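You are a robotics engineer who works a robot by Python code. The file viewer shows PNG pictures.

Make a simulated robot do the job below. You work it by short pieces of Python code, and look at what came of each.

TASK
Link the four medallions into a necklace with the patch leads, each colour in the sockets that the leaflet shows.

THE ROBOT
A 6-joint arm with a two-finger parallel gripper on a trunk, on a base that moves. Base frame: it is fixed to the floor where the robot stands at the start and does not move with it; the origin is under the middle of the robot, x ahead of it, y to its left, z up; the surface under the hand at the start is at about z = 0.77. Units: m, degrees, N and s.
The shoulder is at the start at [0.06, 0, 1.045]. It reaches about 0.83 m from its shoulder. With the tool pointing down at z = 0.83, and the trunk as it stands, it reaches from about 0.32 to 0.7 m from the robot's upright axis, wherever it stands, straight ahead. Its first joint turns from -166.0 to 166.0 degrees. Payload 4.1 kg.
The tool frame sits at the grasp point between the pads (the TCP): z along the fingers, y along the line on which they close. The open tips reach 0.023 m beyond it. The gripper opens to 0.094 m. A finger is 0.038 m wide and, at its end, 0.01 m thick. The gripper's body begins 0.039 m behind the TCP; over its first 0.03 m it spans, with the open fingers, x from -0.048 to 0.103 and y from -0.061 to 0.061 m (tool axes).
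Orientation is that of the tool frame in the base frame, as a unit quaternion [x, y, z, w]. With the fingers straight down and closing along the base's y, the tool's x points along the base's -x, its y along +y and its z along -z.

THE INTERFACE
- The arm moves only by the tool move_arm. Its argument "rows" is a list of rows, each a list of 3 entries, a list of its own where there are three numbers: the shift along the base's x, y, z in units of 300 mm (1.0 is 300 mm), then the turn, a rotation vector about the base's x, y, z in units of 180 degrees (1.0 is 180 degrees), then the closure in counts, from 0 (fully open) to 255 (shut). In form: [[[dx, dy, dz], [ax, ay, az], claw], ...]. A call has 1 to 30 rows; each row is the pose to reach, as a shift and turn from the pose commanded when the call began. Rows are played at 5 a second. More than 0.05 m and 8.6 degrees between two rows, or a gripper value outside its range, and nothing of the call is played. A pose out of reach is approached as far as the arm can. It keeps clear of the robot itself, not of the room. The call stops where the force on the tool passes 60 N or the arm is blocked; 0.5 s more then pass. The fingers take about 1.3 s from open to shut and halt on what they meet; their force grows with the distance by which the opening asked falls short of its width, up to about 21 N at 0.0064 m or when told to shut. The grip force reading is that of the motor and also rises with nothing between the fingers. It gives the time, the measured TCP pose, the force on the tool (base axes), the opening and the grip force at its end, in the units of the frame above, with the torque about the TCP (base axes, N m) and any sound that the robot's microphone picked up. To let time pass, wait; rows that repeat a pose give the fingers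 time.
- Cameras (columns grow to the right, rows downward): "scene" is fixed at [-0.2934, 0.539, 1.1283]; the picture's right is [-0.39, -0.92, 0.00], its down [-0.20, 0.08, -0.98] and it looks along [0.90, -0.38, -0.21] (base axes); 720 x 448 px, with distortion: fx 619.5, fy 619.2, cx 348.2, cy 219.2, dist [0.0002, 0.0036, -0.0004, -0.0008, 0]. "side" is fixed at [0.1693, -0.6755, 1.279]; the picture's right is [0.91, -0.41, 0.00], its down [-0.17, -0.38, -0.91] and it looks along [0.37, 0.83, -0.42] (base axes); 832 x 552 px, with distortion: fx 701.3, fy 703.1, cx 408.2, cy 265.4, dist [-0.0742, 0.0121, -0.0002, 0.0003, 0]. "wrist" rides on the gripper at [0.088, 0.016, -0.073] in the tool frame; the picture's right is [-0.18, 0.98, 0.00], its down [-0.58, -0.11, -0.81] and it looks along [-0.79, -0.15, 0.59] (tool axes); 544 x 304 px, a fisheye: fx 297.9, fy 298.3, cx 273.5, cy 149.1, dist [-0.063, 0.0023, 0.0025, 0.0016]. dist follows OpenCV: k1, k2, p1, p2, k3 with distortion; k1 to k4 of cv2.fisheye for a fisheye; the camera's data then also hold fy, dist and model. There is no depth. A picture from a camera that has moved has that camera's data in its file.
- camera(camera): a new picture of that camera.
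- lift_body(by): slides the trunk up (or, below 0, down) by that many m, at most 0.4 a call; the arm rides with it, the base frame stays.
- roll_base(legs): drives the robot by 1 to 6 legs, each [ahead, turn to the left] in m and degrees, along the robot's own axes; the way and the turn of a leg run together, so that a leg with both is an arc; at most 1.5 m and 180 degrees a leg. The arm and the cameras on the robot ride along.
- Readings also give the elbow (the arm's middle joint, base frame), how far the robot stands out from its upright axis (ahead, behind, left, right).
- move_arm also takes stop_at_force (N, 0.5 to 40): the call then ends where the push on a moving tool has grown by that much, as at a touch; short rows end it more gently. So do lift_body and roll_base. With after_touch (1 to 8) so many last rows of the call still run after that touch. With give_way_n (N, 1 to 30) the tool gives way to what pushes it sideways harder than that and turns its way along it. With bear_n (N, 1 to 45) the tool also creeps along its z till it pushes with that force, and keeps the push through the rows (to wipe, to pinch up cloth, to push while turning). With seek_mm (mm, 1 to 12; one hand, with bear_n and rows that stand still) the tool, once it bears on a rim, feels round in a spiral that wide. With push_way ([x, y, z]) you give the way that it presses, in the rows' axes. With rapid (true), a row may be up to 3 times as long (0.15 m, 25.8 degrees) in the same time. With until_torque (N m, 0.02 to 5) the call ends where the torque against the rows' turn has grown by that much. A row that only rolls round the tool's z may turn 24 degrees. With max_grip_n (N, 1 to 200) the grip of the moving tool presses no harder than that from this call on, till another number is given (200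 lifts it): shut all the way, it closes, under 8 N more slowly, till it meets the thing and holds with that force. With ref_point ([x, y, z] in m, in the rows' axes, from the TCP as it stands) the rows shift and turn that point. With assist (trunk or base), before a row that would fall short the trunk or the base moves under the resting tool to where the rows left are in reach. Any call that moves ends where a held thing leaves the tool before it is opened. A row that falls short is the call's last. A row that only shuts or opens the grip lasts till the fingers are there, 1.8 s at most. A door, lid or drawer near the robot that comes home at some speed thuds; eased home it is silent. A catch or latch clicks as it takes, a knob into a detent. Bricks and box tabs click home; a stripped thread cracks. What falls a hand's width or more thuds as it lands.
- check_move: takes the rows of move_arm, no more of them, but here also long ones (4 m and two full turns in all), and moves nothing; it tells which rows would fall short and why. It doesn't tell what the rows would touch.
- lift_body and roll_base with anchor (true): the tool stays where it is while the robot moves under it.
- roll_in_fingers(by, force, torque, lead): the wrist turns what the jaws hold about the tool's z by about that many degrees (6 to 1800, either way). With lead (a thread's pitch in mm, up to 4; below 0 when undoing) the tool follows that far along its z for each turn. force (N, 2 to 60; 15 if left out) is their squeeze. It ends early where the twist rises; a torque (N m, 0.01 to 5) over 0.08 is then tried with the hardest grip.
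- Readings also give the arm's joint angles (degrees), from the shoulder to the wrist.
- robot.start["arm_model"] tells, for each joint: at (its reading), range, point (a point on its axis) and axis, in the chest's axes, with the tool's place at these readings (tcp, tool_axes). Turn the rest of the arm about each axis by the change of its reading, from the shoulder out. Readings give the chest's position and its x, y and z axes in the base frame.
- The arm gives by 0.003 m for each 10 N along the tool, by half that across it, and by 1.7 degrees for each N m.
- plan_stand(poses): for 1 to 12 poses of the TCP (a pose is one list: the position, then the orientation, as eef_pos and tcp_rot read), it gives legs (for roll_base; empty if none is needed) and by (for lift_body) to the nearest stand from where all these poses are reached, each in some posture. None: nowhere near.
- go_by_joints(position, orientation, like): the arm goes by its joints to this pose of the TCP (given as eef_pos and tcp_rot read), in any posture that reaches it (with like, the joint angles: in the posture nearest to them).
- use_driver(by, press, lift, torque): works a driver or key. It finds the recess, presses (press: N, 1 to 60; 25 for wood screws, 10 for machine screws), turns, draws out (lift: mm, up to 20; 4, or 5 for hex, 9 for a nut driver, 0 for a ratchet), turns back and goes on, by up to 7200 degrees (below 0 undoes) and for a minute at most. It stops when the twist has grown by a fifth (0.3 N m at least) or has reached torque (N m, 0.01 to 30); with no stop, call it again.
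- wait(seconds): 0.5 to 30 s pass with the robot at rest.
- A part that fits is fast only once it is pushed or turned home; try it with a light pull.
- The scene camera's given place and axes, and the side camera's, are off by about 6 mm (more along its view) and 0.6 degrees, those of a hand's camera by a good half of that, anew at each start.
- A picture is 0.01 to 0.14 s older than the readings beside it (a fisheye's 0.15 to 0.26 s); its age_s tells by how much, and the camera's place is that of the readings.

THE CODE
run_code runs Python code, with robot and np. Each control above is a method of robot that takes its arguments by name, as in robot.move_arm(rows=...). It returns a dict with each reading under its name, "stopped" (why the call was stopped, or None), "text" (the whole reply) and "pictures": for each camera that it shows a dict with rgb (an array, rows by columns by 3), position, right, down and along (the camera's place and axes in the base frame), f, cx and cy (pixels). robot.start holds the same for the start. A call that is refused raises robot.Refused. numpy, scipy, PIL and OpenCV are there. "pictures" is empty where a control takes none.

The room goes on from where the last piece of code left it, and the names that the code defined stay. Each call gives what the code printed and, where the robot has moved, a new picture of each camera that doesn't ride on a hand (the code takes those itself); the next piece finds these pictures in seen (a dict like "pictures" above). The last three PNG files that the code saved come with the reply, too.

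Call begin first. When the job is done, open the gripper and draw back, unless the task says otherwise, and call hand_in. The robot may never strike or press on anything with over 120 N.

Request:
begin()

```text
The code runs in /workdir/runs/start0.
clock: 0.0
eef_pos: [0.4886, 0.006, 1.1242]
tcp_rot: [-0.001, 1.0, 0.0, 0.0]
wrist_force: [0.4, 0.5, -0.3]
torque: [0.0, -0.01, 0.01]
width: 0.0937
gripper_force: 0.0
joint angles: [-0.7, 10.6, 0.0, 93.0, 0.0, 76.4, 0.7]
elbow: [0.1513, 0.0021, 1.3442]
trunk travel left (down, up): [-0.475, 0.115]
robot x, y, heading: [0.0007, 0.0003, 0.2]
stands out: [0.537, 0.255, 0.278, 0.268]
chest position: [-0.001, 0.0002, 1.045]
chest axes: [[1.0, 0.0, 0.0], [0.0, 1.0, -0.0001], [0.0, 0.0001, 1.0]]
at 0 s; pictures: scene, side
```

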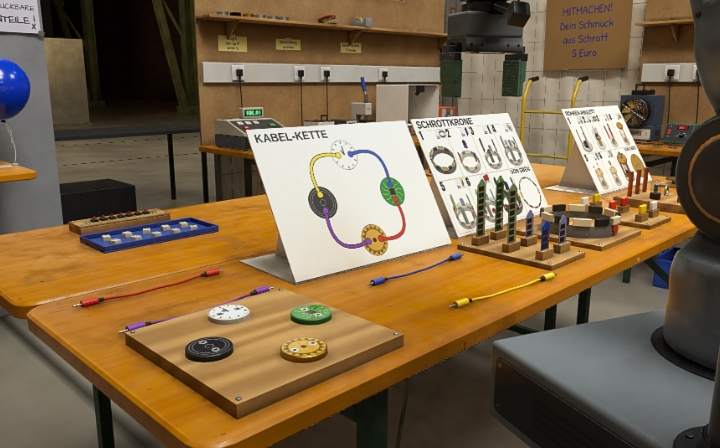

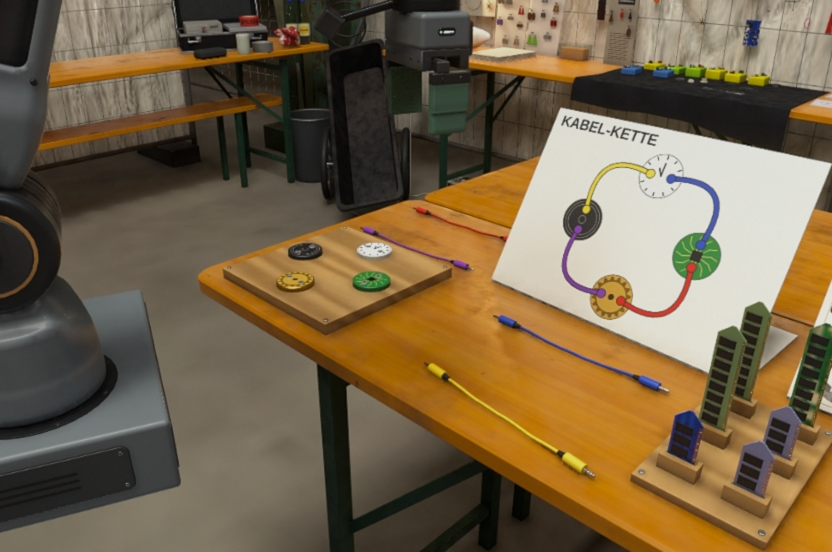

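```python
from PIL import Image
import cv2, json
print(robot.start.keys())
for k,v in robot.start.items():
    if k!='pictures': print(k, v)
P=robot.start['pictures']
for k,v in P.items():
    print(k,{a:b for a,b in v.items() if a!='rgb'})
def save(rgb,name,s=2,box=None):
    im=Image.fromarray(np.asarray(rgb).astype(np.uint8))
    if box: im=im.crop(box)
    im=im.resize((int(im.width*s),int(im.height*s)),Image.BICUBIC)
    im.save(name)
save(P['scene']['rgb'],'a.png',3,(60,100,580,430))
save(P['side']['rgb'],'b.png',2.5,(200,90,832,500))
r=robot.camera(camera='wrist')
print(r.keys())
w=r['pictures']['wrist']
print({a:b for a,b in w.items() if a!='rgb'})
save(w['rgb'],'c.png',2)
```

```text
dict_keys(['stopped', 'text', 'clock', 'eef_pos', 'tcp_rot', 'wrist_force', 'torque', 'width', 'gripper_force', 'joint angles', 'elbow', 'trunk travel left (down, up)', 'robot x, y, heading', 'stands out', 'chest position', 'chest axes', 'pictures', 'arm_model'])
stopped None
text clock: 0.0
eef_pos: [0.4886, 0.006, 1.1242]
tcp_rot: [-0.001, 1.0, 0.0, 0.0]
wrist_force: [0.4, 0.5, -0.3]
torque: [0.0, -0.01, 0.01]
width: 0.0937
gripper_force: 0.0
joint angles: [-0.7, 10.6, 0.0, 93.0, 0.0, 76.4, 0.7]
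elbow: [0.1513, 0.0021, 1.3442]
trunk travel left (down, up): [-0.475, 0.115]
robot x, y, heading: [0.0007, 0.0003, 0.2]
stands out: [0.537, 0.255, 0.278, 0.268]
chest position: [-0.001, 0.0002, 1.045]
chest axes: [[1.0, 0.0, 0.0], [0.0, 1.0, -0.0001], [0.0, 0.0001, 1.0]]
clock 0.0
eef_pos [0.4886, 0.006, 1.1242]
tcp_rot [-0.001, 1.0, 0.0, 0.0]
wrist_force [0.4, 0.5, -0.3]
torque [0.0, -0.01, 0.01]
width 0.0937
gripper_force 0.0
joint angles [-0.7, 10.6, 0.0, 93.0, 0.0, 76.4, 0.7]
elbow [0.1513, 0.0021, 1.3442]
trunk travel left (down, up) [-0.475, 0.115]
robot x, y, heading [0.0007, 0.0003, 0.2]
stands out [0.537, 0.255, 0.278, 0.268]
chest position [-0.001, 0.0002, 1.045]
chest axes [[1.0, 0.0, 0.0], [0.0, 1.0, -0.0001], [0.0, 0.0001, 1.0]]
arm_model {'at': [-0.71, 10.6, 0.0, 93.0, -0.01, 76.41, 0.72], 'range': [[-164.0, 164.0], [-84.0, 118.0], [0.0, 0.0], [2.0, 147.0], [-164.0, 164.0], [-115.0, 115.0], [-172.0, 172.0]], 'point': [[0.06, -0.0001, -0.1608], [0.06, -0.0001, 0.0001], [0.0772, 0.0001, 0.0921], [0.153, 0.0011, 0.3002], [0.2663, 0.0025, 0.3101], [0.4889, 0.0052, 0.2563], [0.4889, 0.0052, 0.1863]], 'axis': [[0.0, 0.0001, -1.0], [-0.0124, 0.9999, 0.0001], [0.0, 0.0, 0.0], [-0.0124, 0.9999, 0.0001], [0.9719, 0.0121, -0.2351], [-0.0124, 0.9999, 0.0], [-0.0001, 0.0, -1.0]], 'slides': [False, False, False, False, False, False, False], 'tcp': [0.4889, 0.0052, 0.0793], 'tool_axes': [[-1.0, 0.0002, 0.0001], [0.0002, 1.0, 0.0], [-0.0001, 0.0, -1.0]]}
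scene {'position': array([-0.2934,  0.539 ,  1.1283]), 'right': array([-0.3942, -0.919 ,  0.    ]), 'down': array([-0.1974,  0.0847, -0.9767]), 'along': array([ 0.8976, -0.3849, -0.2148]), 'f': 619.5, 'cx': 348.2, 'cy': 219.2, 'fy': 619.2, 'dist': array([ 0.0002,  0.0036, -0.0004, -0.0008,  0.    ]), 'model': 'radial', 'age_s': 0.107}
wrist {'position': array([0.4014, 0.0211, 1.1964]), 'right': array([ 1.842e-01,  9.829e-01, -2.000e-04]), 'down': array([ 0.5807, -0.1087,  0.8069]), 'along': array([ 0.793 , -0.1488, -0.5908]), 'f': 297.9, 'cx': 273.5, 'cy': 149.1, 'fy': 298.3, 'dist': array([-0.063 ,  0.0023,  0.0025,  0.0016]), 'model': 'fisheye', 'age_s': 0.196}
side {'position': array([ 0.1693, -0.6755,  1.279 ]), 'right': array([ 0.9123, -0.4096,  0.    ]), 'down': array([-0.1705, -0.3799, -0.9092]), 'along': array([ 0.3724,  0.8294, -0.4164]), 'f': 701.3, 'cx': 408.2, 'cy': 265.4, 'fy': 703.1, 'dist': array([-0.0742,  0.0121, -0.0002,  0.0003,  0.    ]), 'model': 'radial', 'age_s': 0.098}
dict_keys(['stopped', 'text', 'taken', 'pictures'])
{'position': array([0.4014, 0.0211, 1.1964]), 'right': array([ 1.842e-01,  9.829e-01, -2.000e-04]), 'down': array([ 0.5807, -0.1087,  0.8069]), 'along': array([ 0.793 , -0.1488, -0.5908]), 'f': 297.9, 'cx': 273.5, 'cy': 149.1, 'fy': 298.3, 'dist': array([-0.063 ,  0.0023,  0.0025,  0.0016]), 'model': 'fisheye', 'age_s': 0.196}
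at 0 s; pictures: a.png, b.png, c.png
```

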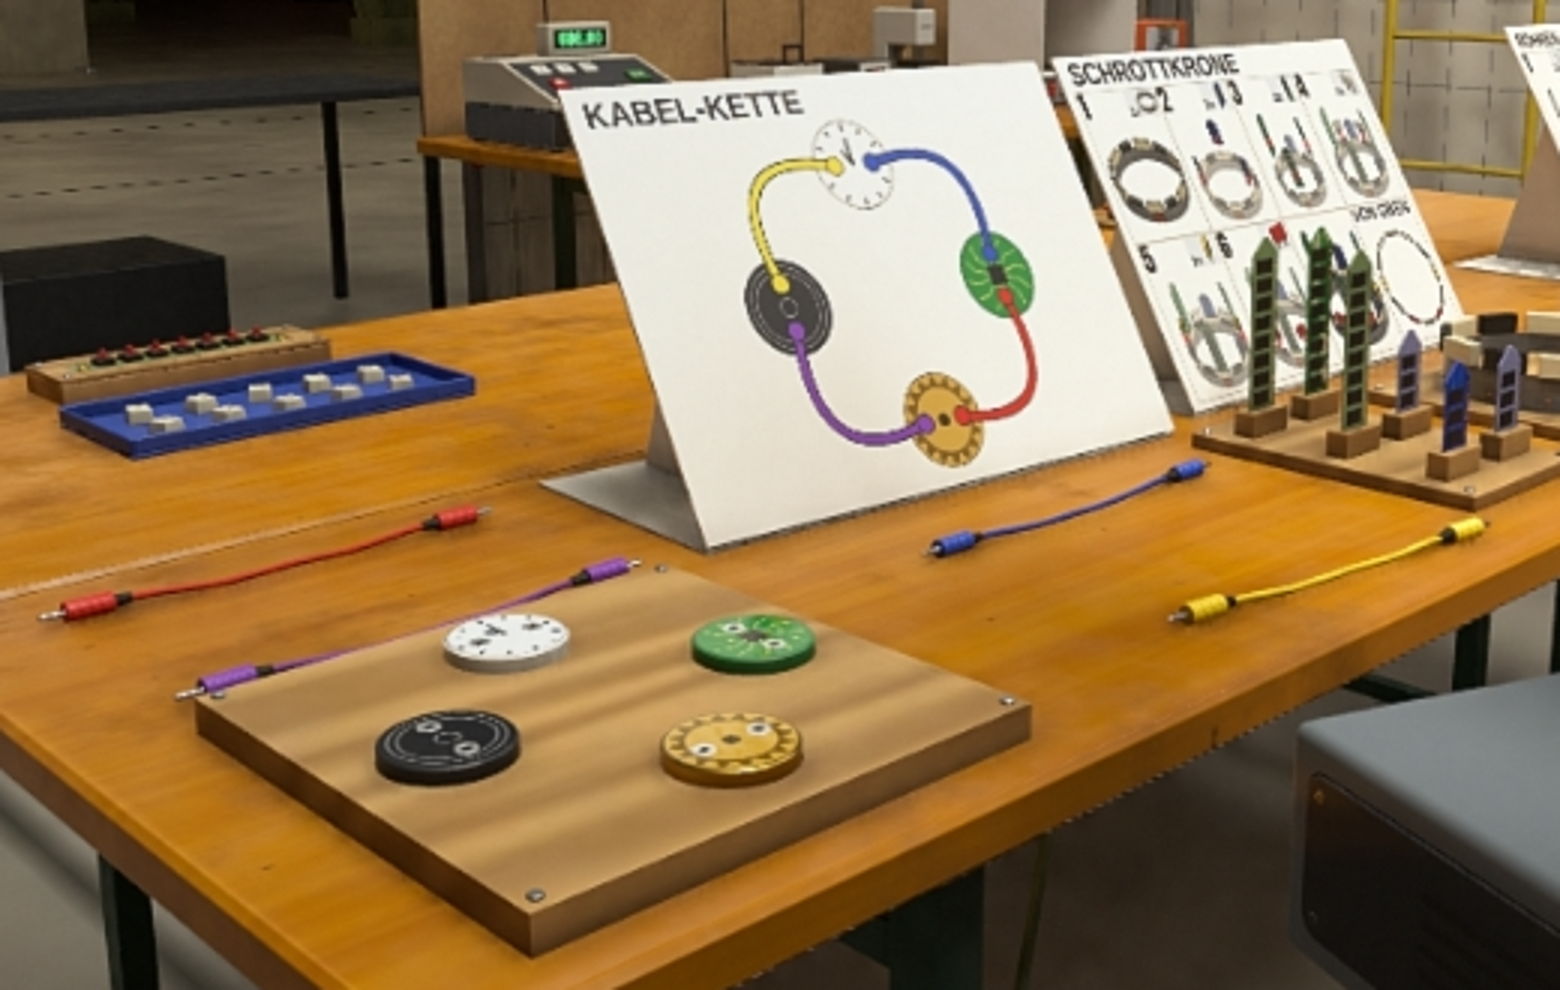

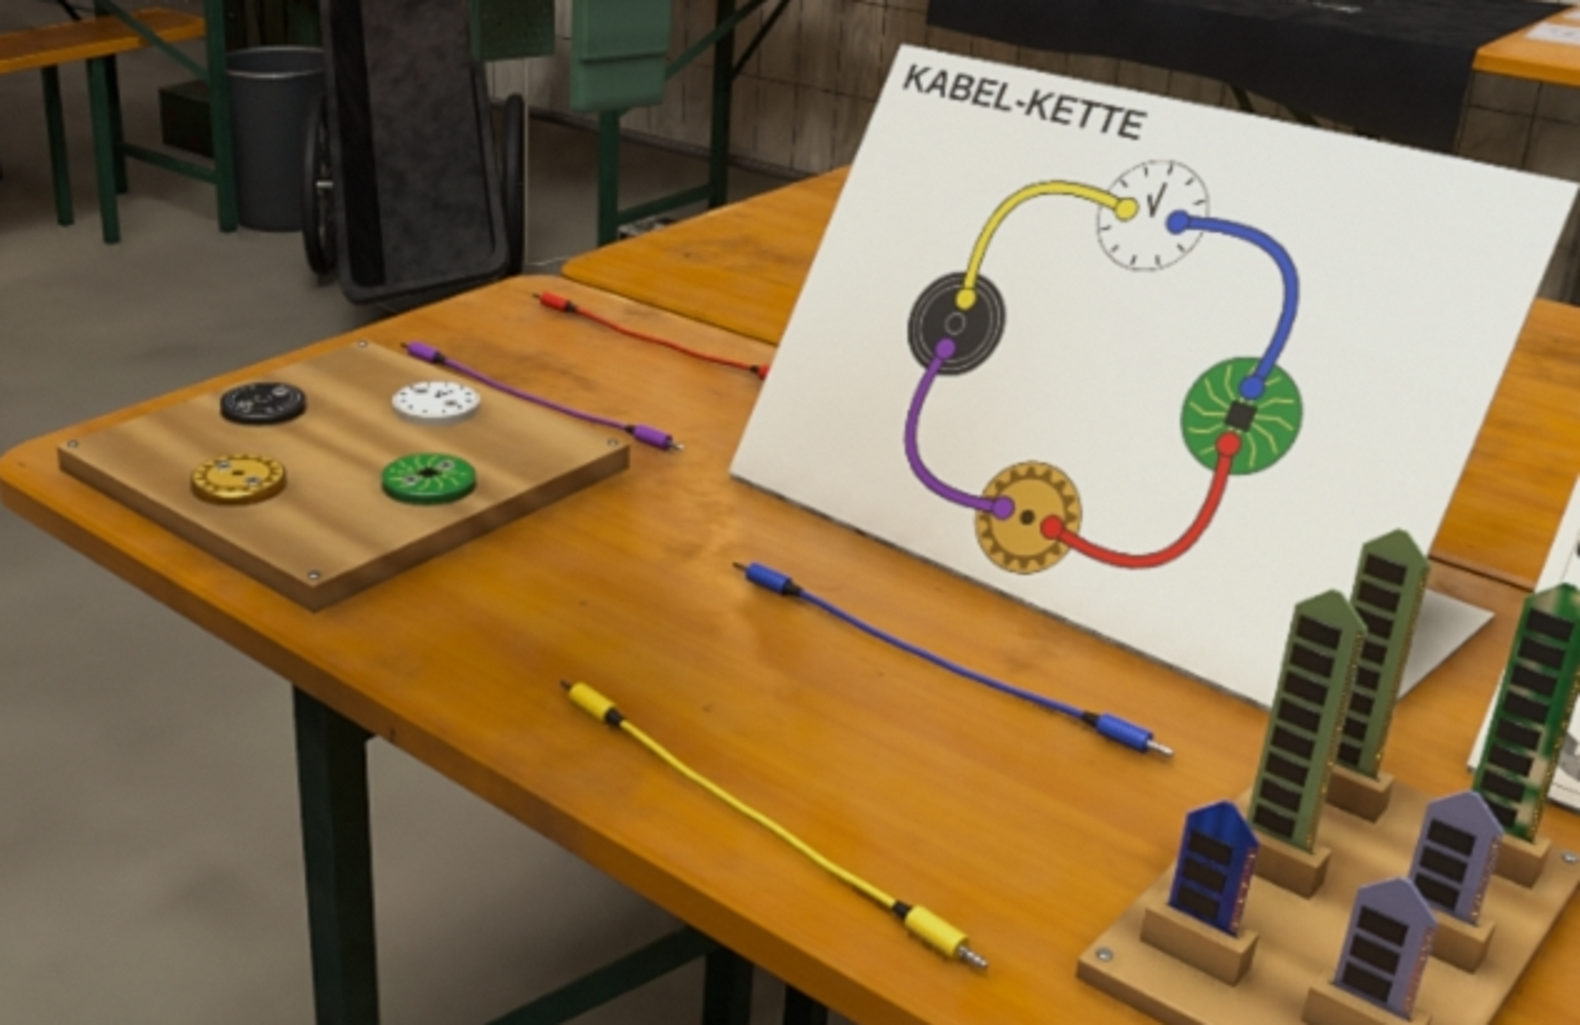

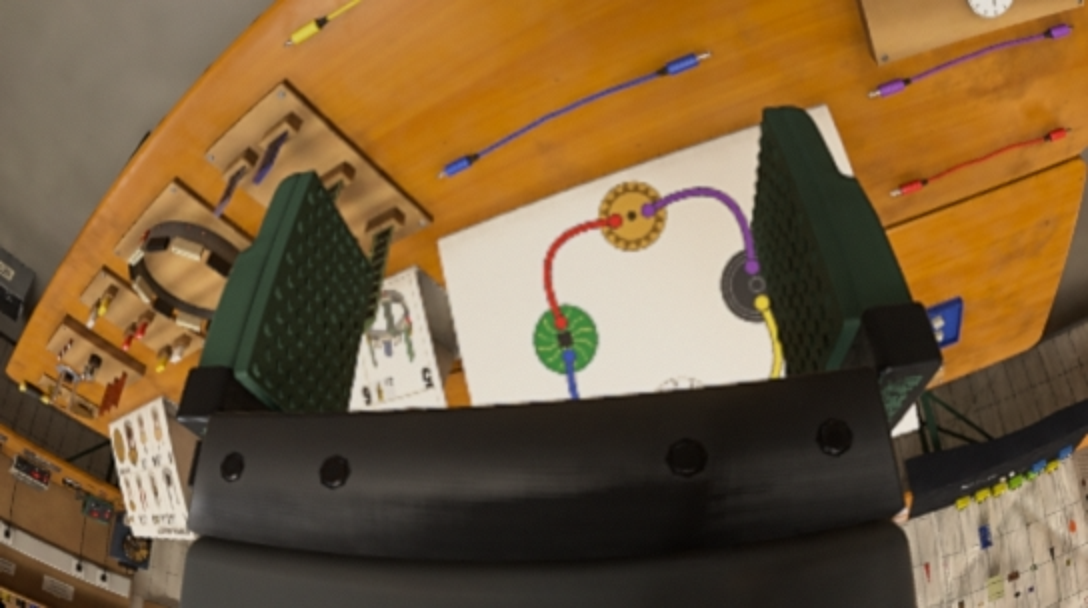

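```python
from scipy.spatial.transform import Rotation as Rot
np.set_printoptions(precision=4,suppress=True,linewidth=150)
def K(c): return np.array([[c['f'],0,c['cx']],[0,c['fy'],c['cy']],[0,0,1.]])
def RC(c): return np.array([c['right'],c['down'],c['along']]).T
def ray(c,uv):
    p=np.array(uv,float).reshape(-1,1,2)
    if c['model']=='fisheye': n=cv2.fisheye.undistortPoints(p,K(c),np.array(c['dist'],float))
    else: n=cv2.undistortPoints(p,K(c),np.array(c['dist'],float))
    n=n.reshape(-1,2); d=np.c_[n,np.ones(len(n))]@RC(c).T
    d/=np.linalg.norm(d,axis=1)[:,None]
    return d[0] if np.ndim(uv)==1 else d
def proj(c,X):
    X2=np.array(X,float).reshape(-1,3)
    q=(X2-c['position'])@RC(c)
    if c['model']=='fisheye':
        r=np.hypot(q[:,0],q[:,1]); th=np.arctan2(r,q[:,2]); k=c['dist']
        td=th*(1+k[0]*th**2+k[1]*th**4+k[2]*th**6+k[3]*th**8)
        uv=np.c_[c['f']*td*q[:,0]/np.maximum(r,1e-12)+c['cx'],c['fy']*td*q[:,1]/np.maximum(r,1e-12)+c['cy']]
    else:
        uv=cv2.projectPoints(q.reshape(-1,1,3),np.zeros(3),np.zeros(3),K(c),np.array(c['dist'],float))[0].reshape(-1,2)
    return uv[0] if np.ndim(X)==1 else uv
def onz(c,uv,z):
    d=ray(c,uv); return c['position']+d*((z-c['position'][2])/d[...,2])[...,None]
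def tri(obs):
    A=np.zeros((3,3));b=np.zeros(3)
    for c,uv in obs:
        d=ray(c,uv);M=np.eye(3)-np.outer(d,d);A+=M;b+=M@c['position']
    X=np.linalg.solve(A,b)
    return X,[np.round(proj(c,X)-uv,1) for c,uv in obs]
sc,sd=P['scene'],P['side']
fa=lambda u,v:((u+.5)/3-.5+60,(v+.5)/3-.5+100)
fb=lambda u,v:((u+.5)/2.5-.5+200,(v+.5)/2.5-.5+90)
pts={'white':((506,637),(436,397)),'green':((754,637),(429,472)),'gear':((731,739),(238,472)),'black':((447,738),(263,398)),
'scr1':((534,895),(72,443)),'scr2':((1008,701),(313,575)),'scr3':((660,568),(612,442)),'scr4':((218,695),(362,344)),
'yelL':((1203,607),(590,699)),'yelR':((1465,529),(935,932)),'bluL':((955,543),(769,577)),'bluR':((1187,470),(1123,731)),
'purL':((228,679),(424,351)),'purR':((607,570),(653,436)),'redL':((90,606),(555,301)),
'leafBL':((706,549),(730,474)),'leafTL':((560,90),(901,45)),'leafTR':((1037,62),(1579,184))}
for k,(a,b) in pts.items():
    print(k,*tri([(sc,fa(*a)),(sd,fb(*b))]))
print('redR',onz(sc,fa(455,517),0.775))
for p in [(541,482),(1173,432),(1193,437),(1480,508)]: print(p,onz(sc,fa(*p),0.77))
```

```text
white [0.57   0.3619 0.8002] [array([-0.6, -1.3]), array([-0.3,  1.2])]
green [0.5209 0.2505 0.801 ] [array([-0.8, -1.5]), array([-0.5,  1.5])]
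gear [0.4116 0.3005 0.8007] [array([-0.9, -1.7]), array([-0.5,  1.5])]
black [0.4611 0.4114 0.7997] [array([-0.6, -1.2]), array([-0.3,  0.9])]
scr1 [0.3269 0.406  0.7924] [array([-1. , -1.9]), array([-0.5,  1.3])]
scr2 [0.4163 0.1651 0.7941] [array([-1.1, -1.9]), array([-0.8,  1.9])]
scr3 [0.6534 0.2575 0.7949] [array([-0.4, -0.7]), array([-0.2,  0.8])]
scr4 [0.5637 0.4967 0.7932] [array([-0.3, -0.5]), array([-0.1,  0.4])]
yelL [ 0.5091 -0.0013  0.785 ] [array([-1.1, -1.8]), array([-0.9,  2.5])]
yelR [ 0.5608 -0.2229  0.7863] [array([-1.3, -1.7]), array([-1.3,  3.4])]
bluL [0.6612 0.0727 0.7843] [array([-0.7, -1.2]), array([-0.5,  1.6])]
bluR [ 0.7372 -0.1387  0.7863] [array([-0.7, -1.2]), array([-0.6,  2.1])]
purL [0.6107 0.4892 0.7824] [array([-0.3, -0.6]), array([-0.1,  0.5])]
purR [0.6946 0.2766 0.7835] [array([-0.4, -0.8]), array([-0.2,  0.8])]
redL [0.7491 0.5488 0.7821] [array([-0.3, -0.5]), array([-0.1,  0.5])]
leafBL [0.7163 0.2099 0.7804] [array([-0.3, -0.5]), array([-0.1,  0.6])]
leafTL [0.8554 0.2535 1.0423] [array([0. , 0.4]), array([ 0. , -0.4])]
leafTR [ 0.9747 -0.1474  1.0446] [array([-0.1,  0. ]), array([ 0.1, -0.1])]
redR [0.8537 0.3319 0.775 ]
(541, 482) [0.9279 0.2587 0.77  ]
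(1173, 432) [ 0.8724 -0.2155  0.77  ]
(1193, 437) [ 0.8538 -0.2213  0.77  ]
(1480, 508) [ 0.6239 -0.2939  0.77  ]
at 0 s; pictures: none, as the robot has not moved
```

```python
for p in [(200,276),(300,342),(450,435),(620,538)]: print('edge side',onz(sd,p,0.777))
for p in [(30,317),(240,447),(400,372),(600,262),(690,222)]: print('edge scene',onz(sc,p,0.777))
print('base corner',tri([(sc,(493,343)),(sd,(160,393))]))
print('base corner',tri([(sc,(493,343)),(sd,(140,291))]))
def raysxy(c,uv):
    d=ray(c,uv); return c['position'][:2],d[:2]/np.linalg.norm(d[:2])
def cross2(a,b):
    t=np.linalg.solve(np.c_[a[1],-b[1]],b[0]-a[0]); return a[0]+t[0]*a[1]
print('leg',cross2(raysxy(sc,(371,420)),raysxy(sd,(335,420))))
print('leg2',cross2(raysxy(sc,(104,420)),raysxy(sd,(490,500))))
save(sd['rgb'],'a.png',5,(370,0,500,150))
save(sc['rgb'],'b.png',6,(420,0,550,110))

AM=robot.start['arm_model']
def fk(q,chest=None):
    R=np.eye(3);t=np.zeros(3);pts=[]
    for i in range(7):
        ax=np.array(AM['axis'][i]);p=np.array(AM['point'][i])
        pts.append(R@p+t)
        if np.linalg.norm(ax)<.5: continue
        Ri=Rot.from_rotvec(ax/np.linalg.norm(ax)*np.radians(q[i]-AM['at'][i])).as_matrix()
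        t=R@(p-Ri@p)+t;R=R@Ri
    return R@np.array(AM['tcp'])+t,R@np.array(AM['tool_axes']).T,pts
S={'r':robot.start}
def upd(r,show=True):
    if 'eef_pos' in r: S['r']=r
    if show: brief(r)
    return r
def brief(r):
    print('t',r['clock'],'pos',r['eef_pos'],'F',r['wrist_force'],'T',r['torque'],'w',r['width'],'gf',r['gripper_force'],'q',r['joint angles'],'stop',r['stopped'])
    known=('clock','eef_pos','tcp_rot','wrist_force','torque','width','gripper_force','joint angles','elbow','trunk travel','robot x','stands out','chest','at ')
    for l in r['text'].split('\n'):
        if not l.startswith(known): print('   >',l)
def pos(): return np.array(S['r']['eef_pos'],float)
def rot(): return Rot.from_quat(S['r']['tcp_rot']).as_matrix()
G={'claw':0}
def rows_to(p,R=None,step=0.03,astep=6,claw=None,nmin=1):
    p0,R0=pos(),rot()
    if R is None: R=R0
    dp=np.array(p)-p0; rv=Rot.from_matrix(R@R0.T).as_rotvec()
    n=max(nmin,int(np.ceil(np.linalg.norm(dp)/step)),int(np.ceil(np.degrees(np.linalg.norm(rv))/astep)))
    c=G['claw'] if claw is None else claw
    return [[list(dp*(i/n)/0.3),list(rv*(i/n)/np.pi),c] for i in range(1,n+1)]
def goto(p,R=None,step=0.03,astep=6,claw=None,show=True,**kw):
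    if R is None: R=rot()
    if claw is not None: G['claw']=claw
    while True:
        rows=rows_to(p,R,step,astep)
        r=upd(robot.move_arm(rows=rows[:30],**kw),False)
        if len(rows)<=30 or r['stopped']: break
    if show: brief(r)
    return r
def shift(d,step=0.02,show=True,**kw):
    d=np.array(d,float);n=max(1,int(np.ceil(np.linalg.norm(d)/step)))
    return upd(robot.move_arm(rows=[[list(d*i/n/0.3),[0,0,0],G['claw']] for i in range(1,n+1)],**kw),show)
def grip(c,n=2,**kw):
    G['claw']=c
    return upd(robot.move_arm(rows=[[[0,0,0],[0,0,0],c]]*n,**kw))
def Rtool(az,el,camtop=True):
    # fingers point along azimuth az, el degrees below the horizontal; camera on the upper or lower side
    a,e=np.radians(az),np.radians(el)
    f=np.array([np.cos(a),np.sin(a),0]);u=np.array([0,0,1.])
    z=f*np.cos(e)-u*np.sin(e); x=f*np.sin(e)+u*np.cos(e)
    if not camtop: x=-x
    return np.c_[x,np.cross(z,x),z]
def cam(n='wrist'):
    return robot.camera(camera=n)['pictures'][n]
from scipy.optimize import least_squares
def ik(p,R,base=None,chestz=None,seeds=None):
    r=S['r']
    if base is None: cp=np.array(r['chest position']);CA=np.array(r['chest axes']).T
    else:
        cp=np.array([base[0],base[1],r['chest position'][2]]);CA=Rot.from_euler('z',base[2],degrees=True).as_matrix()
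    if chestz is not None: cp=cp.copy();cp[2]=chestz
    pl=CA.T@(np.array(p)-cp);Rl=CA.T@R
    idx=[0,1,3,4,5,6];lo=np.array(AM['range'])[idx,0];hi=np.array(AM['range'])[idx,1]
    def f(x):
        q=np.zeros(7);q[idx]=x;a,b,_=fk(q)
        return np.r_[(a-pl)*5,Rot.from_matrix(b@Rl.T).as_rotvec()]
    out=[]
    a1=-np.degrees(np.arctan2(pl[1],pl[0]))
    if seeds is None: seeds=[[a1,30,90,j5,j6,j7] for j5,j6 in[(0,60),(0,-60),(100,60),(-100,60),(100,-60),(-100,-60)] for j7 in(-110,0,110)]
    for s in seeds:
        s=np.array(s,float); s=s[idx] if len(s)==7 else s
        o=least_squares(f,np.clip(s,lo+1,hi-1),bounds=(lo,hi),x_scale=50,max_nfev=40)
        if o.cost<1e-6:
            q=np.zeros(7);q[idx]=o.x
            if not any(np.abs(q-k).max()<2 for k in out): out.append(q)
    return [np.round(q,1) for q in out]
import time
t=time.time(); print(ik(pos(),rot()), time.time()-t)
```

```text
edge side [0.2826 0.4284 0.777 ]
edge side [0.3763 0.1531 0.777 ]
edge side [ 0.4734 -0.1135  0.777 ]
edge side [ 0.5484 -0.3171  0.777 ]
edge scene [0.7239 0.634  0.777 ]
edge scene [0.2535 0.4207 0.777 ]
edge scene [0.3353 0.1993 0.777 ]
edge scene [ 0.6066 -0.3975  0.777 ]
edge scene [ 0.7941 -0.8897  0.777 ]
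base corner (array([0.2113, 0.1136, 0.8125]), [array([28.8, 32.4]), array([ 19.3, -33.2])])
base corner (array([0.1787, 0.1827, 0.8793]), [array([-2.3, -3.2]), array([-1.5,  2.6])])
leg [0.4324 0.1922]
leg2 [0.9581 0.5446]
[array([-0.8, 10.7,  0. , 92.9, -0. , 76.4,  0.7])] 1.315521240234375
at 0 s; pictures: a.png, b.png
```

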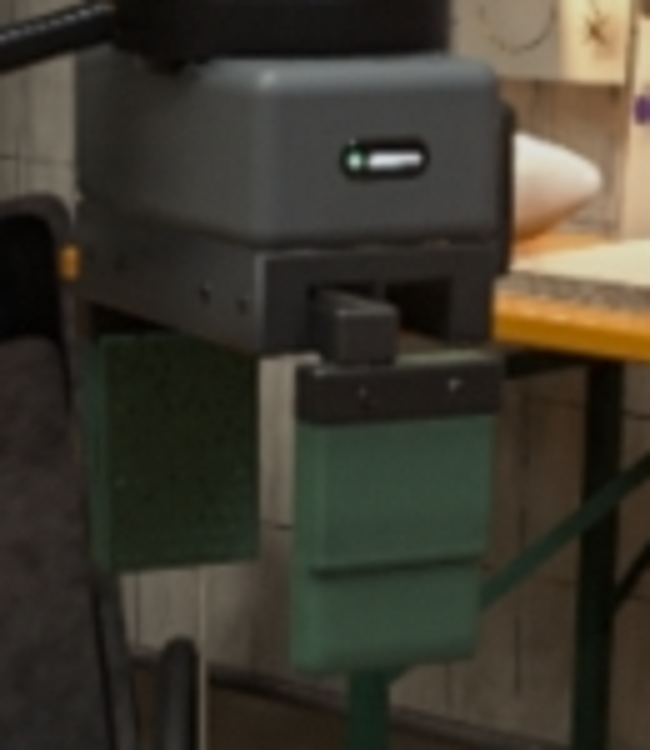

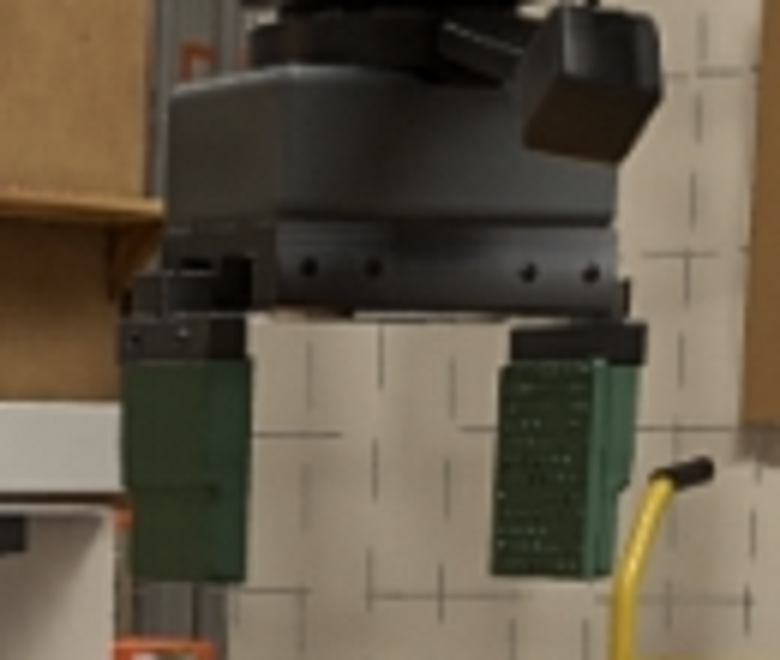

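```python
def Rz(a): return Rot.from_euler('z',a,degrees=True).as_matrix()
R0=rot();p0=pos()
ims=[]
for a in (30,60,85):
    goto(Rz(a)@p0,Rz(a)@R0,step=0.04)
    print(S['r']['stands out'])
    ims.append(cam())
save(ims[0]['rgb'],'a.png',2);save(ims[1]['rgb'],'b.png',2);save(ims[2]['rgb'],'c.png',2)
```

```text
t 2.0 pos [0.4201, 0.25, 1.1247] F [0.6, 0.3, -1.0] T [0.0, -0.02, 0.01] w 0.0937 gf 0.2 q [-34.9, 12.4, 0.0, 90.7, -0.1, 77.0, 5.1] stop None
   > joints allow a turn about the tool's z of: [160.0, -170.0]
[0.472, 0.255, 0.313, 0.268]
t 3.9 pos [0.2387, 0.424, 1.1244] F [0.2, -0.6, -0.5] T [0.04, 0.02, 0.01] w 0.0937 gf 0.1 q [-67.1, 16.4, 0.0, 85.2, 0.1, 78.3, 6.7] stop None
   > joints allow a turn about the tool's z of: [160.0, -170.0]
[0.302, 0.255, 0.474, 0.268]
t 5.6 pos [0.0375, 0.488, 1.121] F [0.8, 0.2, 0.5] T [0.05, -0.01, -0.02] w 0.0937 gf 0.1 q [-92.7, 22.1, 0.0, 77.8, 0.1, 80.4, 7.5] stop None
   > joints allow a turn about the tool's z of: [160.0, -180.0]
[0.255, 0.255, 0.537, 0.268]
at 6 s; pictures: scene, side, a.png, b.png, c.png
```

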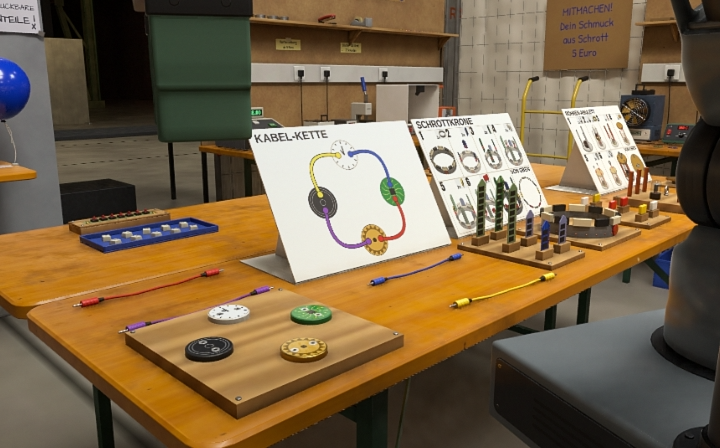

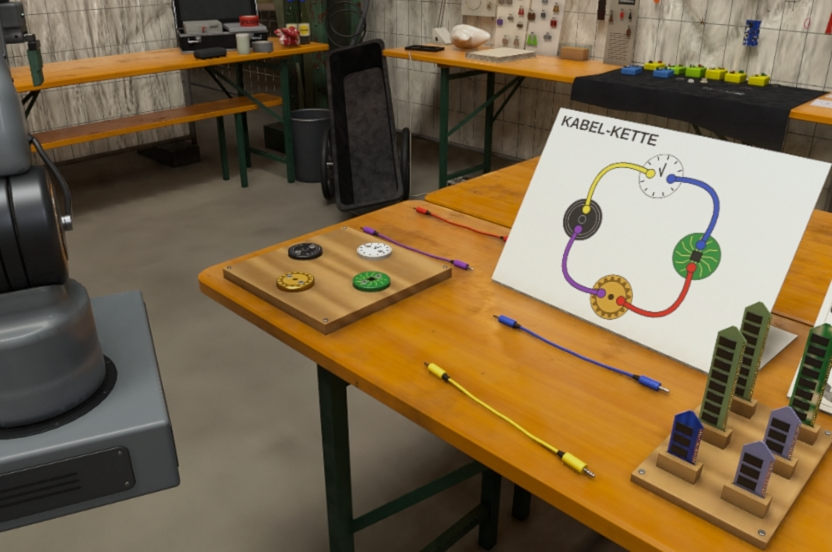

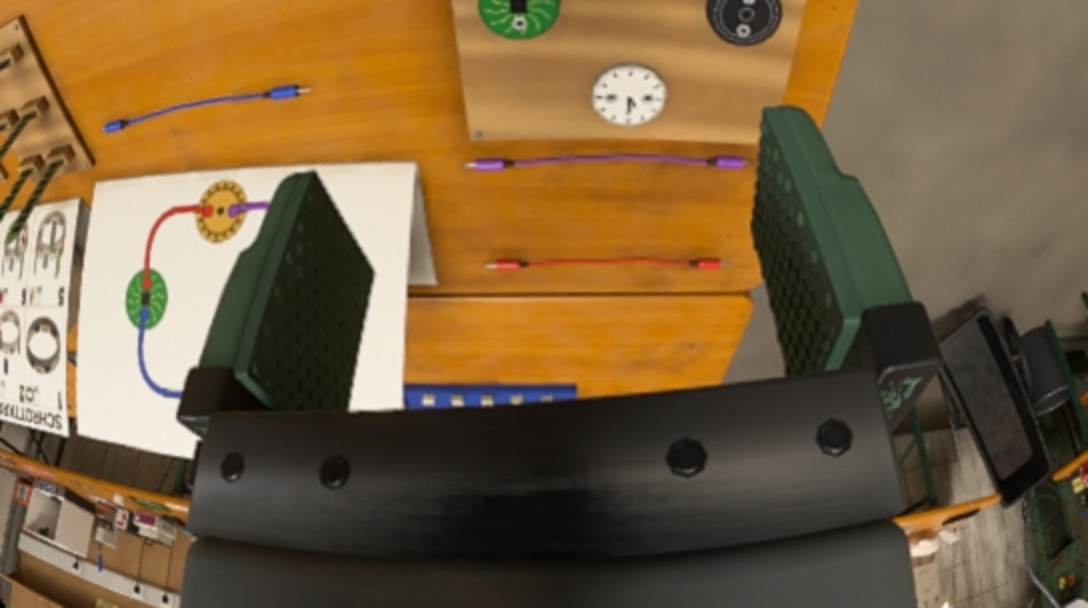

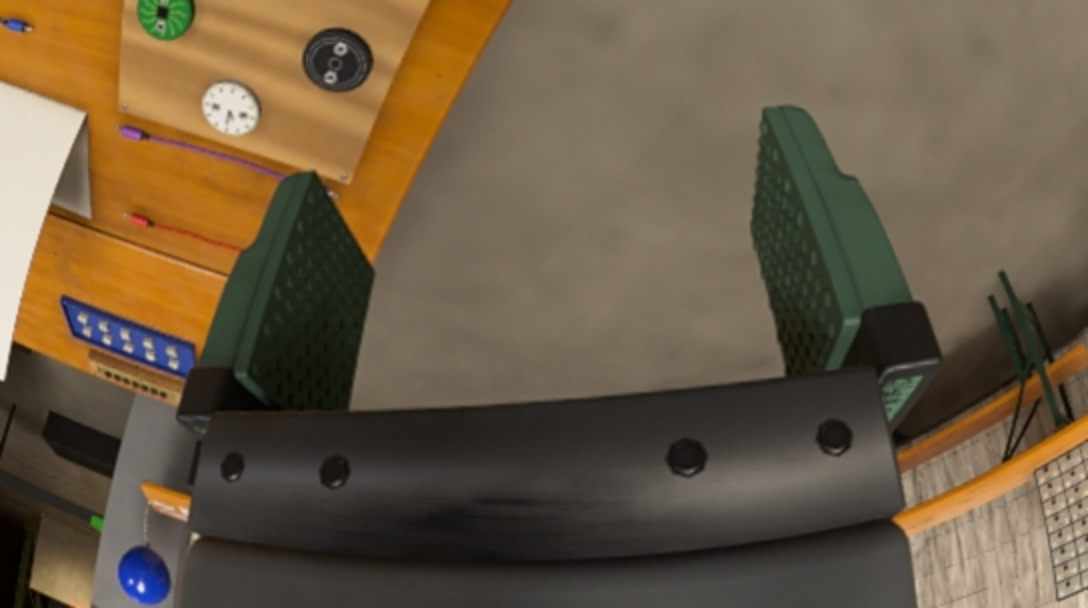

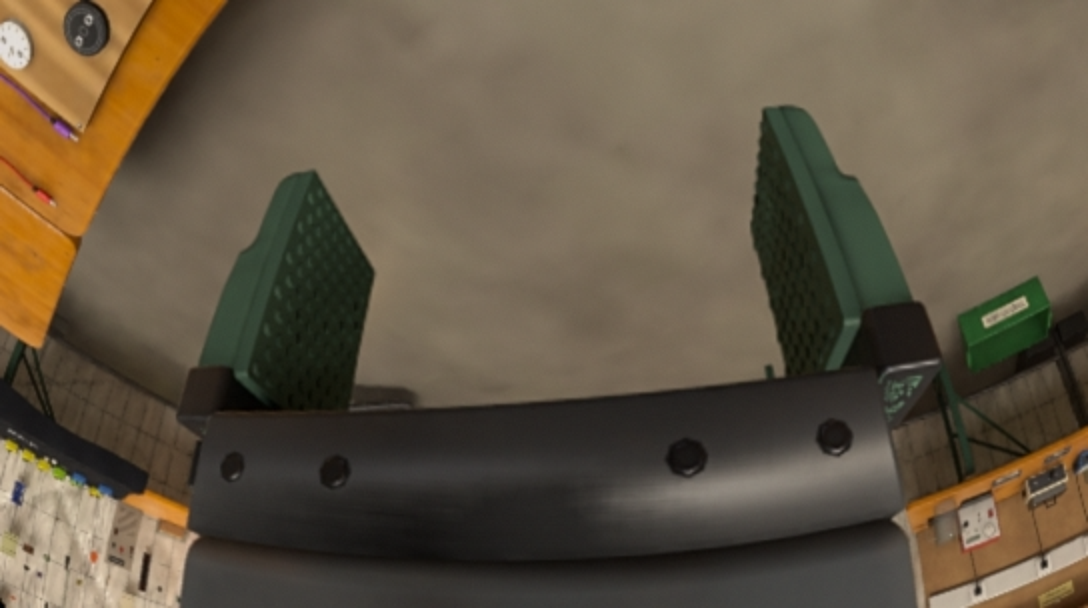

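```python
goto([0.12,0.42,1.0],Rz(74)@R0)
c=cam('scene')
im=c['rgb'].copy()
def tool2w(v): return pos()+np.array(v)@rot().T
save(im,'a.png',2.5,(100,0,600,448))
for v in [(0.019,0.047,0.023),(-0.019,0.047,0.023),(0.019,-0.047,0.023),(-0.019,-0.047,0.023),(0,0,0),(-0.048,0,-0.039),(0.103,0,-0.039),(0.088,0.016,-0.073),(0,0,-0.177)]:
    print(v,(proj(c,tool2w(v))-[100,0])*2.5)
```

```text
t 7.1 pos [0.1192, 0.4214, 1.0008] F [0.3, 0.7, -0.2] T [0.05, 0.01, -0.02] w 0.0937 gf 0.0 q [-81.9, 16.6, 0.0, 106.8, 0.1, 56.4, 7.7] stop None
   > joints allow a turn about the tool's z of: [160.0, -180.0]
(0.019, 0.047, 0.023) [506.5806 796.476 ]
(-0.019, 0.047, 0.023) [359.2189 803.4799]
(0.019, -0.047, 0.023) [490.3269 689.0915]
(-0.019, -0.047, 0.023) [370.1472 693.7551]
(0, 0, 0) [429.6592 663.741 ]
(-0.048, 0, -0.039) [251.0985 534.7208]
(0.103, 0, -0.039) [785.1009 520.883 ]
(0.088, 0.016, -0.073) [747.5208 411.51  ]
(0, 0, -0.177) [411.2483  13.6323]
at 7 s; pictures: scene, side, a.png
```

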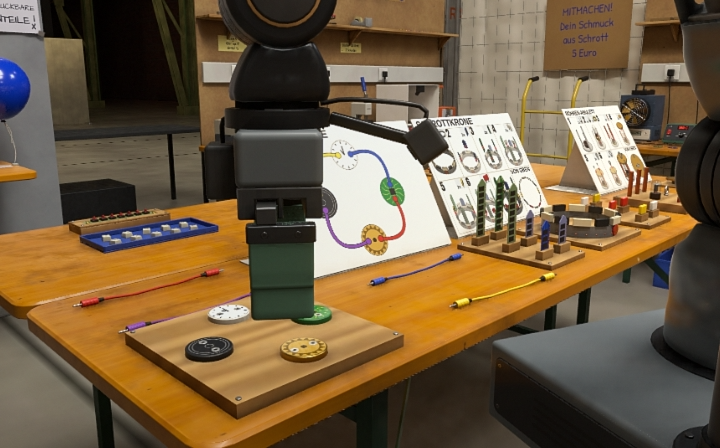

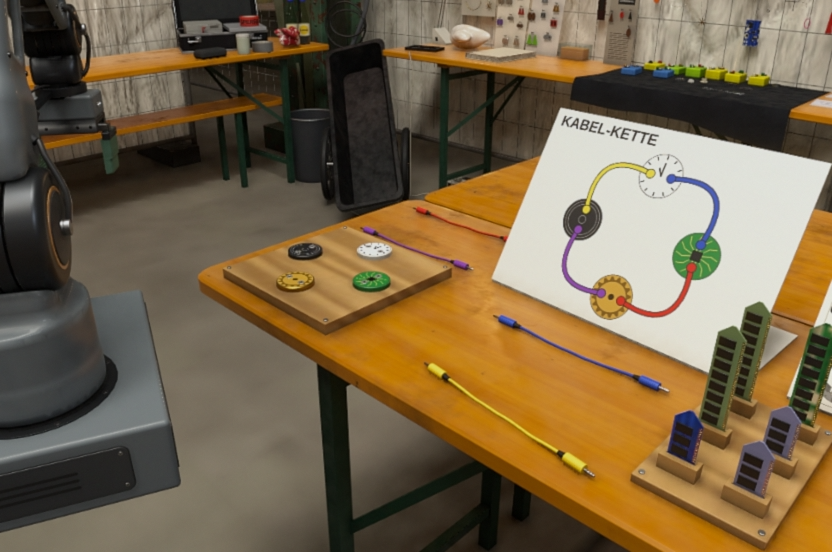

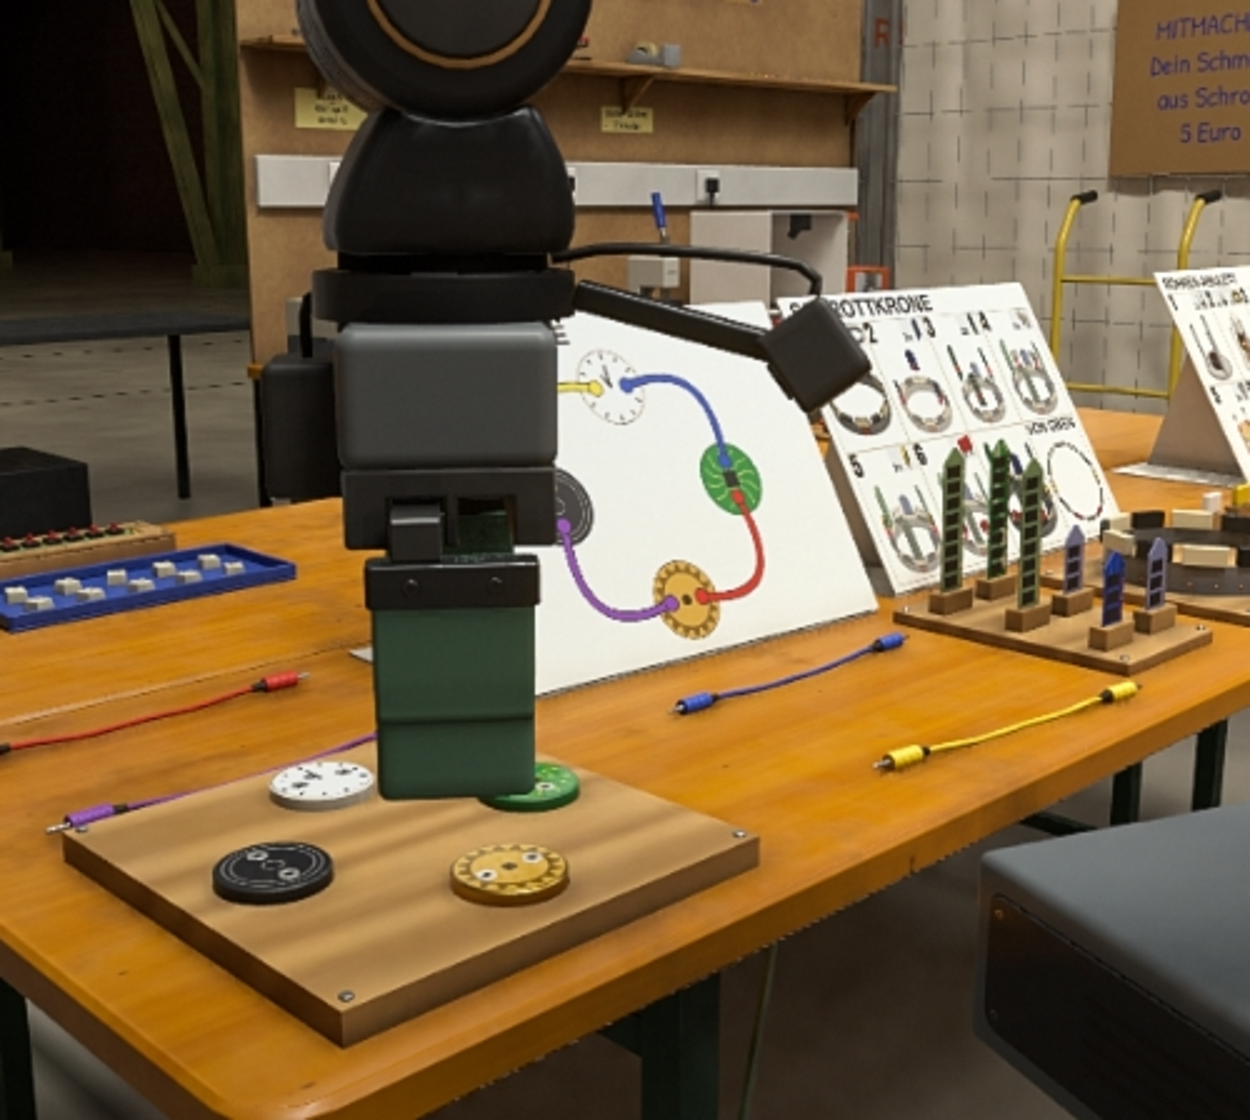

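```python
goto(Rz(60)@p0,Rz(60)@R0,step=0.04,show=False)
goto(Rz(30)@p0,Rz(30)@R0,step=0.04,show=False)
goto([0.42,0.10,1.10],Rz(10)@R0,step=0.04)
r=upd(robot.roll_base(legs=[[0,19.6],[0.10,0]]))
print(r['robot x, y, heading'],r['chest position'],r['chest axes'])
TH=np.radians(19.6)
N=np.array([np.cos(TH),np.sin(TH),0]);L=np.array([-np.sin(TH),np.cos(TH),0]);U=np.array([0,0,1.])
def T(n,l,z): return N*n+L*l+U*z
def nl(p): p=np.array(p);return np.array([p@N,p@L,p@U]).T
def Rt(az,el,camtop=True): return Rtool(az+19.6,el,camtop)
for name,n,l,az in [('white-yel',0.659,0.162,225),('black-yel',0.585,0.233,225),('white-blu',0.659,0.138,135),('green-blu',0.585,0.061,135),('green-red',0.562,0.061,45),('gear-pur',0.489,0.158,-45)]:
    print(name,ik(T(n,l,0.835),Rt(az,60,False)))
print('yelL',ik(T(0.479,-0.19,0.795),Rt(85,30)))
print('bluL',ik(T(0.647,-0.17,0.795),Rt(85,30)))
```

```text
t 11.6 pos [0.4175, 0.1013, 1.1014] F [0.0, 0.7, 0.5] T [0.0, 0.03, -0.01] w 0.0937 gf 0.2 q [-15.8, 1.2, 0.0, 108.3, 0.1, 70.7, 5.7] stop None
   > joints allow a turn about the tool's z of: [160.0, -170.0]
t 13.9 pos [0.4537, 0.2659, 1.1016] F [0.8, -0.1, -0.4] T [0.03, 0.02, -0.02] w 0.0937 gf 0.0 q [-15.9, 1.2, 0.0, 108.2, -0.1, 70.8, 5.8] stop None
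[0.0958, 0.0316, 19.4] [0.0929, 0.0322, 1.045] [[0.9446, 0.3281, -0.0006], [-0.3281, 0.9446, -0.0001], [0.0005, 0.0003, 1.0]]
white-yel [array([-22.3,  66.8,   0. ,  54.8, -11.4,  86.3, 160.4])]
black-yel [array([-31.7,  59.6,   0. ,  69.3,  -6.9,  80.4, 169.2])]
white-blu [array([  -8.2,   58.9,    0. ,   70.7,   24.8,   71.4, -139.7]), array([  -8.2,   58.9,    0. ,   70.7, -155.2,  -71.4,   40.3])]
green-blu [array([  -0.4,   47. ,    0. ,   94.9,   23.5,   62.4, -150.5]), array([  -0.4,   47. ,    0. ,   94.9, -156.5,  -62.4,   29.4])]
green-red [array([  -0.4,   31.2,    0. ,  128.9,   96.3,   20.9, -137.7]), array([ -0.4,  31.2,   0. , 129. , -83.6, -20.9,  42.2])]
gear-pur [array([-40.1,  31.9,   0. , 127.5, 117.6, -34.2, -38.5]), array([-40.1,  31.9,   0. , 127.5, -62.4,  34.2, 141.5])]
yelL [array([47.5, 59. ,  0. , 96.4, 40.4, 77.9, 18.1]), array([  47.6,   59. ,    0. ,   96.4, -139.6,  -77.9, -161.9])]
bluL [array([  33.6,   74. ,    0. ,   61. , -130.7,  -86.8, -141.8]), array([33.6, 74. ,  0. , 61. , 49.3, 86.8, 38.2])]
at 14 s; pictures: scene, side
```

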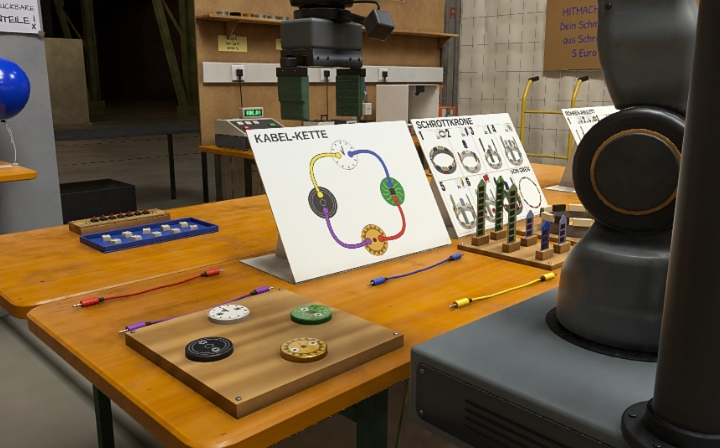

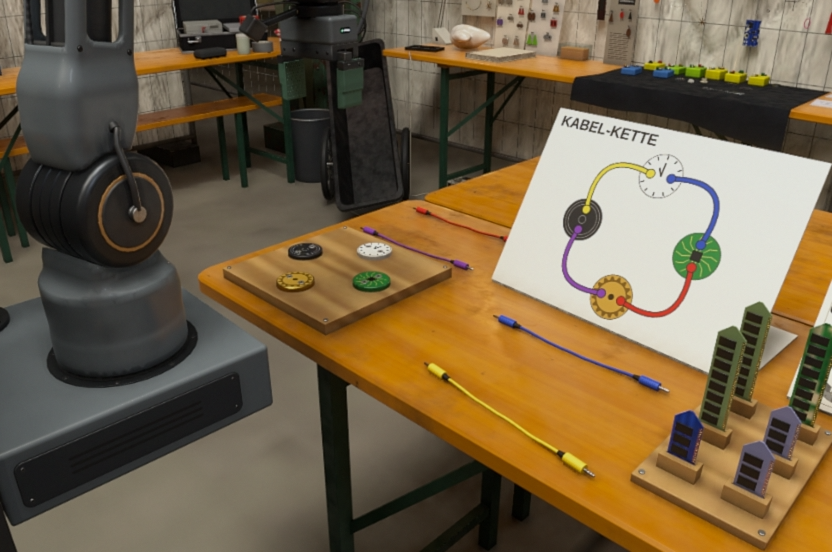

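```python
def shot():
    c=cam(); c['tp']=pos(); c['tR']=rot(); return c
V=[]
for (n,l,z,az,el) in [(0.53,0.147,0.92,0,110),(0.60,0.147,0.87,0,110),(0.45,0.147,0.87,0,110)]:
    goto(T(n,l,z),Rt(az,el,False))
    robot.wait(seconds=0.5)
    V.append(shot())
for c,nm in zip(V,'abc'): save(c['rgb'],nm+'.png',2.5)
```

```text
t 16.0 pos [0.4488, 0.3169, 0.9196] F [0.4, 0.2, -0.2] T [-0.01, -0.02, 0.03] w 0.0937 gf 0.1 q [-19.4, 30.6, 0.0, 103.7, 7.0, 64.8, 15.1] stop None
   > joints allow a turn about the tool's z of: [150.0, -180.0]
t 17.5 pos [0.5157, 0.3379, 0.8699] F [0.0, -0.3, 0.4] T [0.03, 0.0, 0.0] w 0.0937 gf 0.0 q [-16.6, 46.0, 0.0, 86.2, 6.1, 67.1, 12.4] stop None
   > joints allow a turn about the tool's z of: [160.0, -180.0]
t 19.4 pos [0.3738, 0.2896, 0.8698] F [1.2, -0.2, -0.8] T [0.02, 0.01, 0.03] w 0.0937 gf 0.0 q [-23.3, 27.4, 0.0, 121.1, 9.9, 50.3, 15.5] stop None
   > joints allow a turn about the tool's z of: [150.0, -180.0]
at 20 s; pictures: scene, side, a.png, b.png, c.png
```

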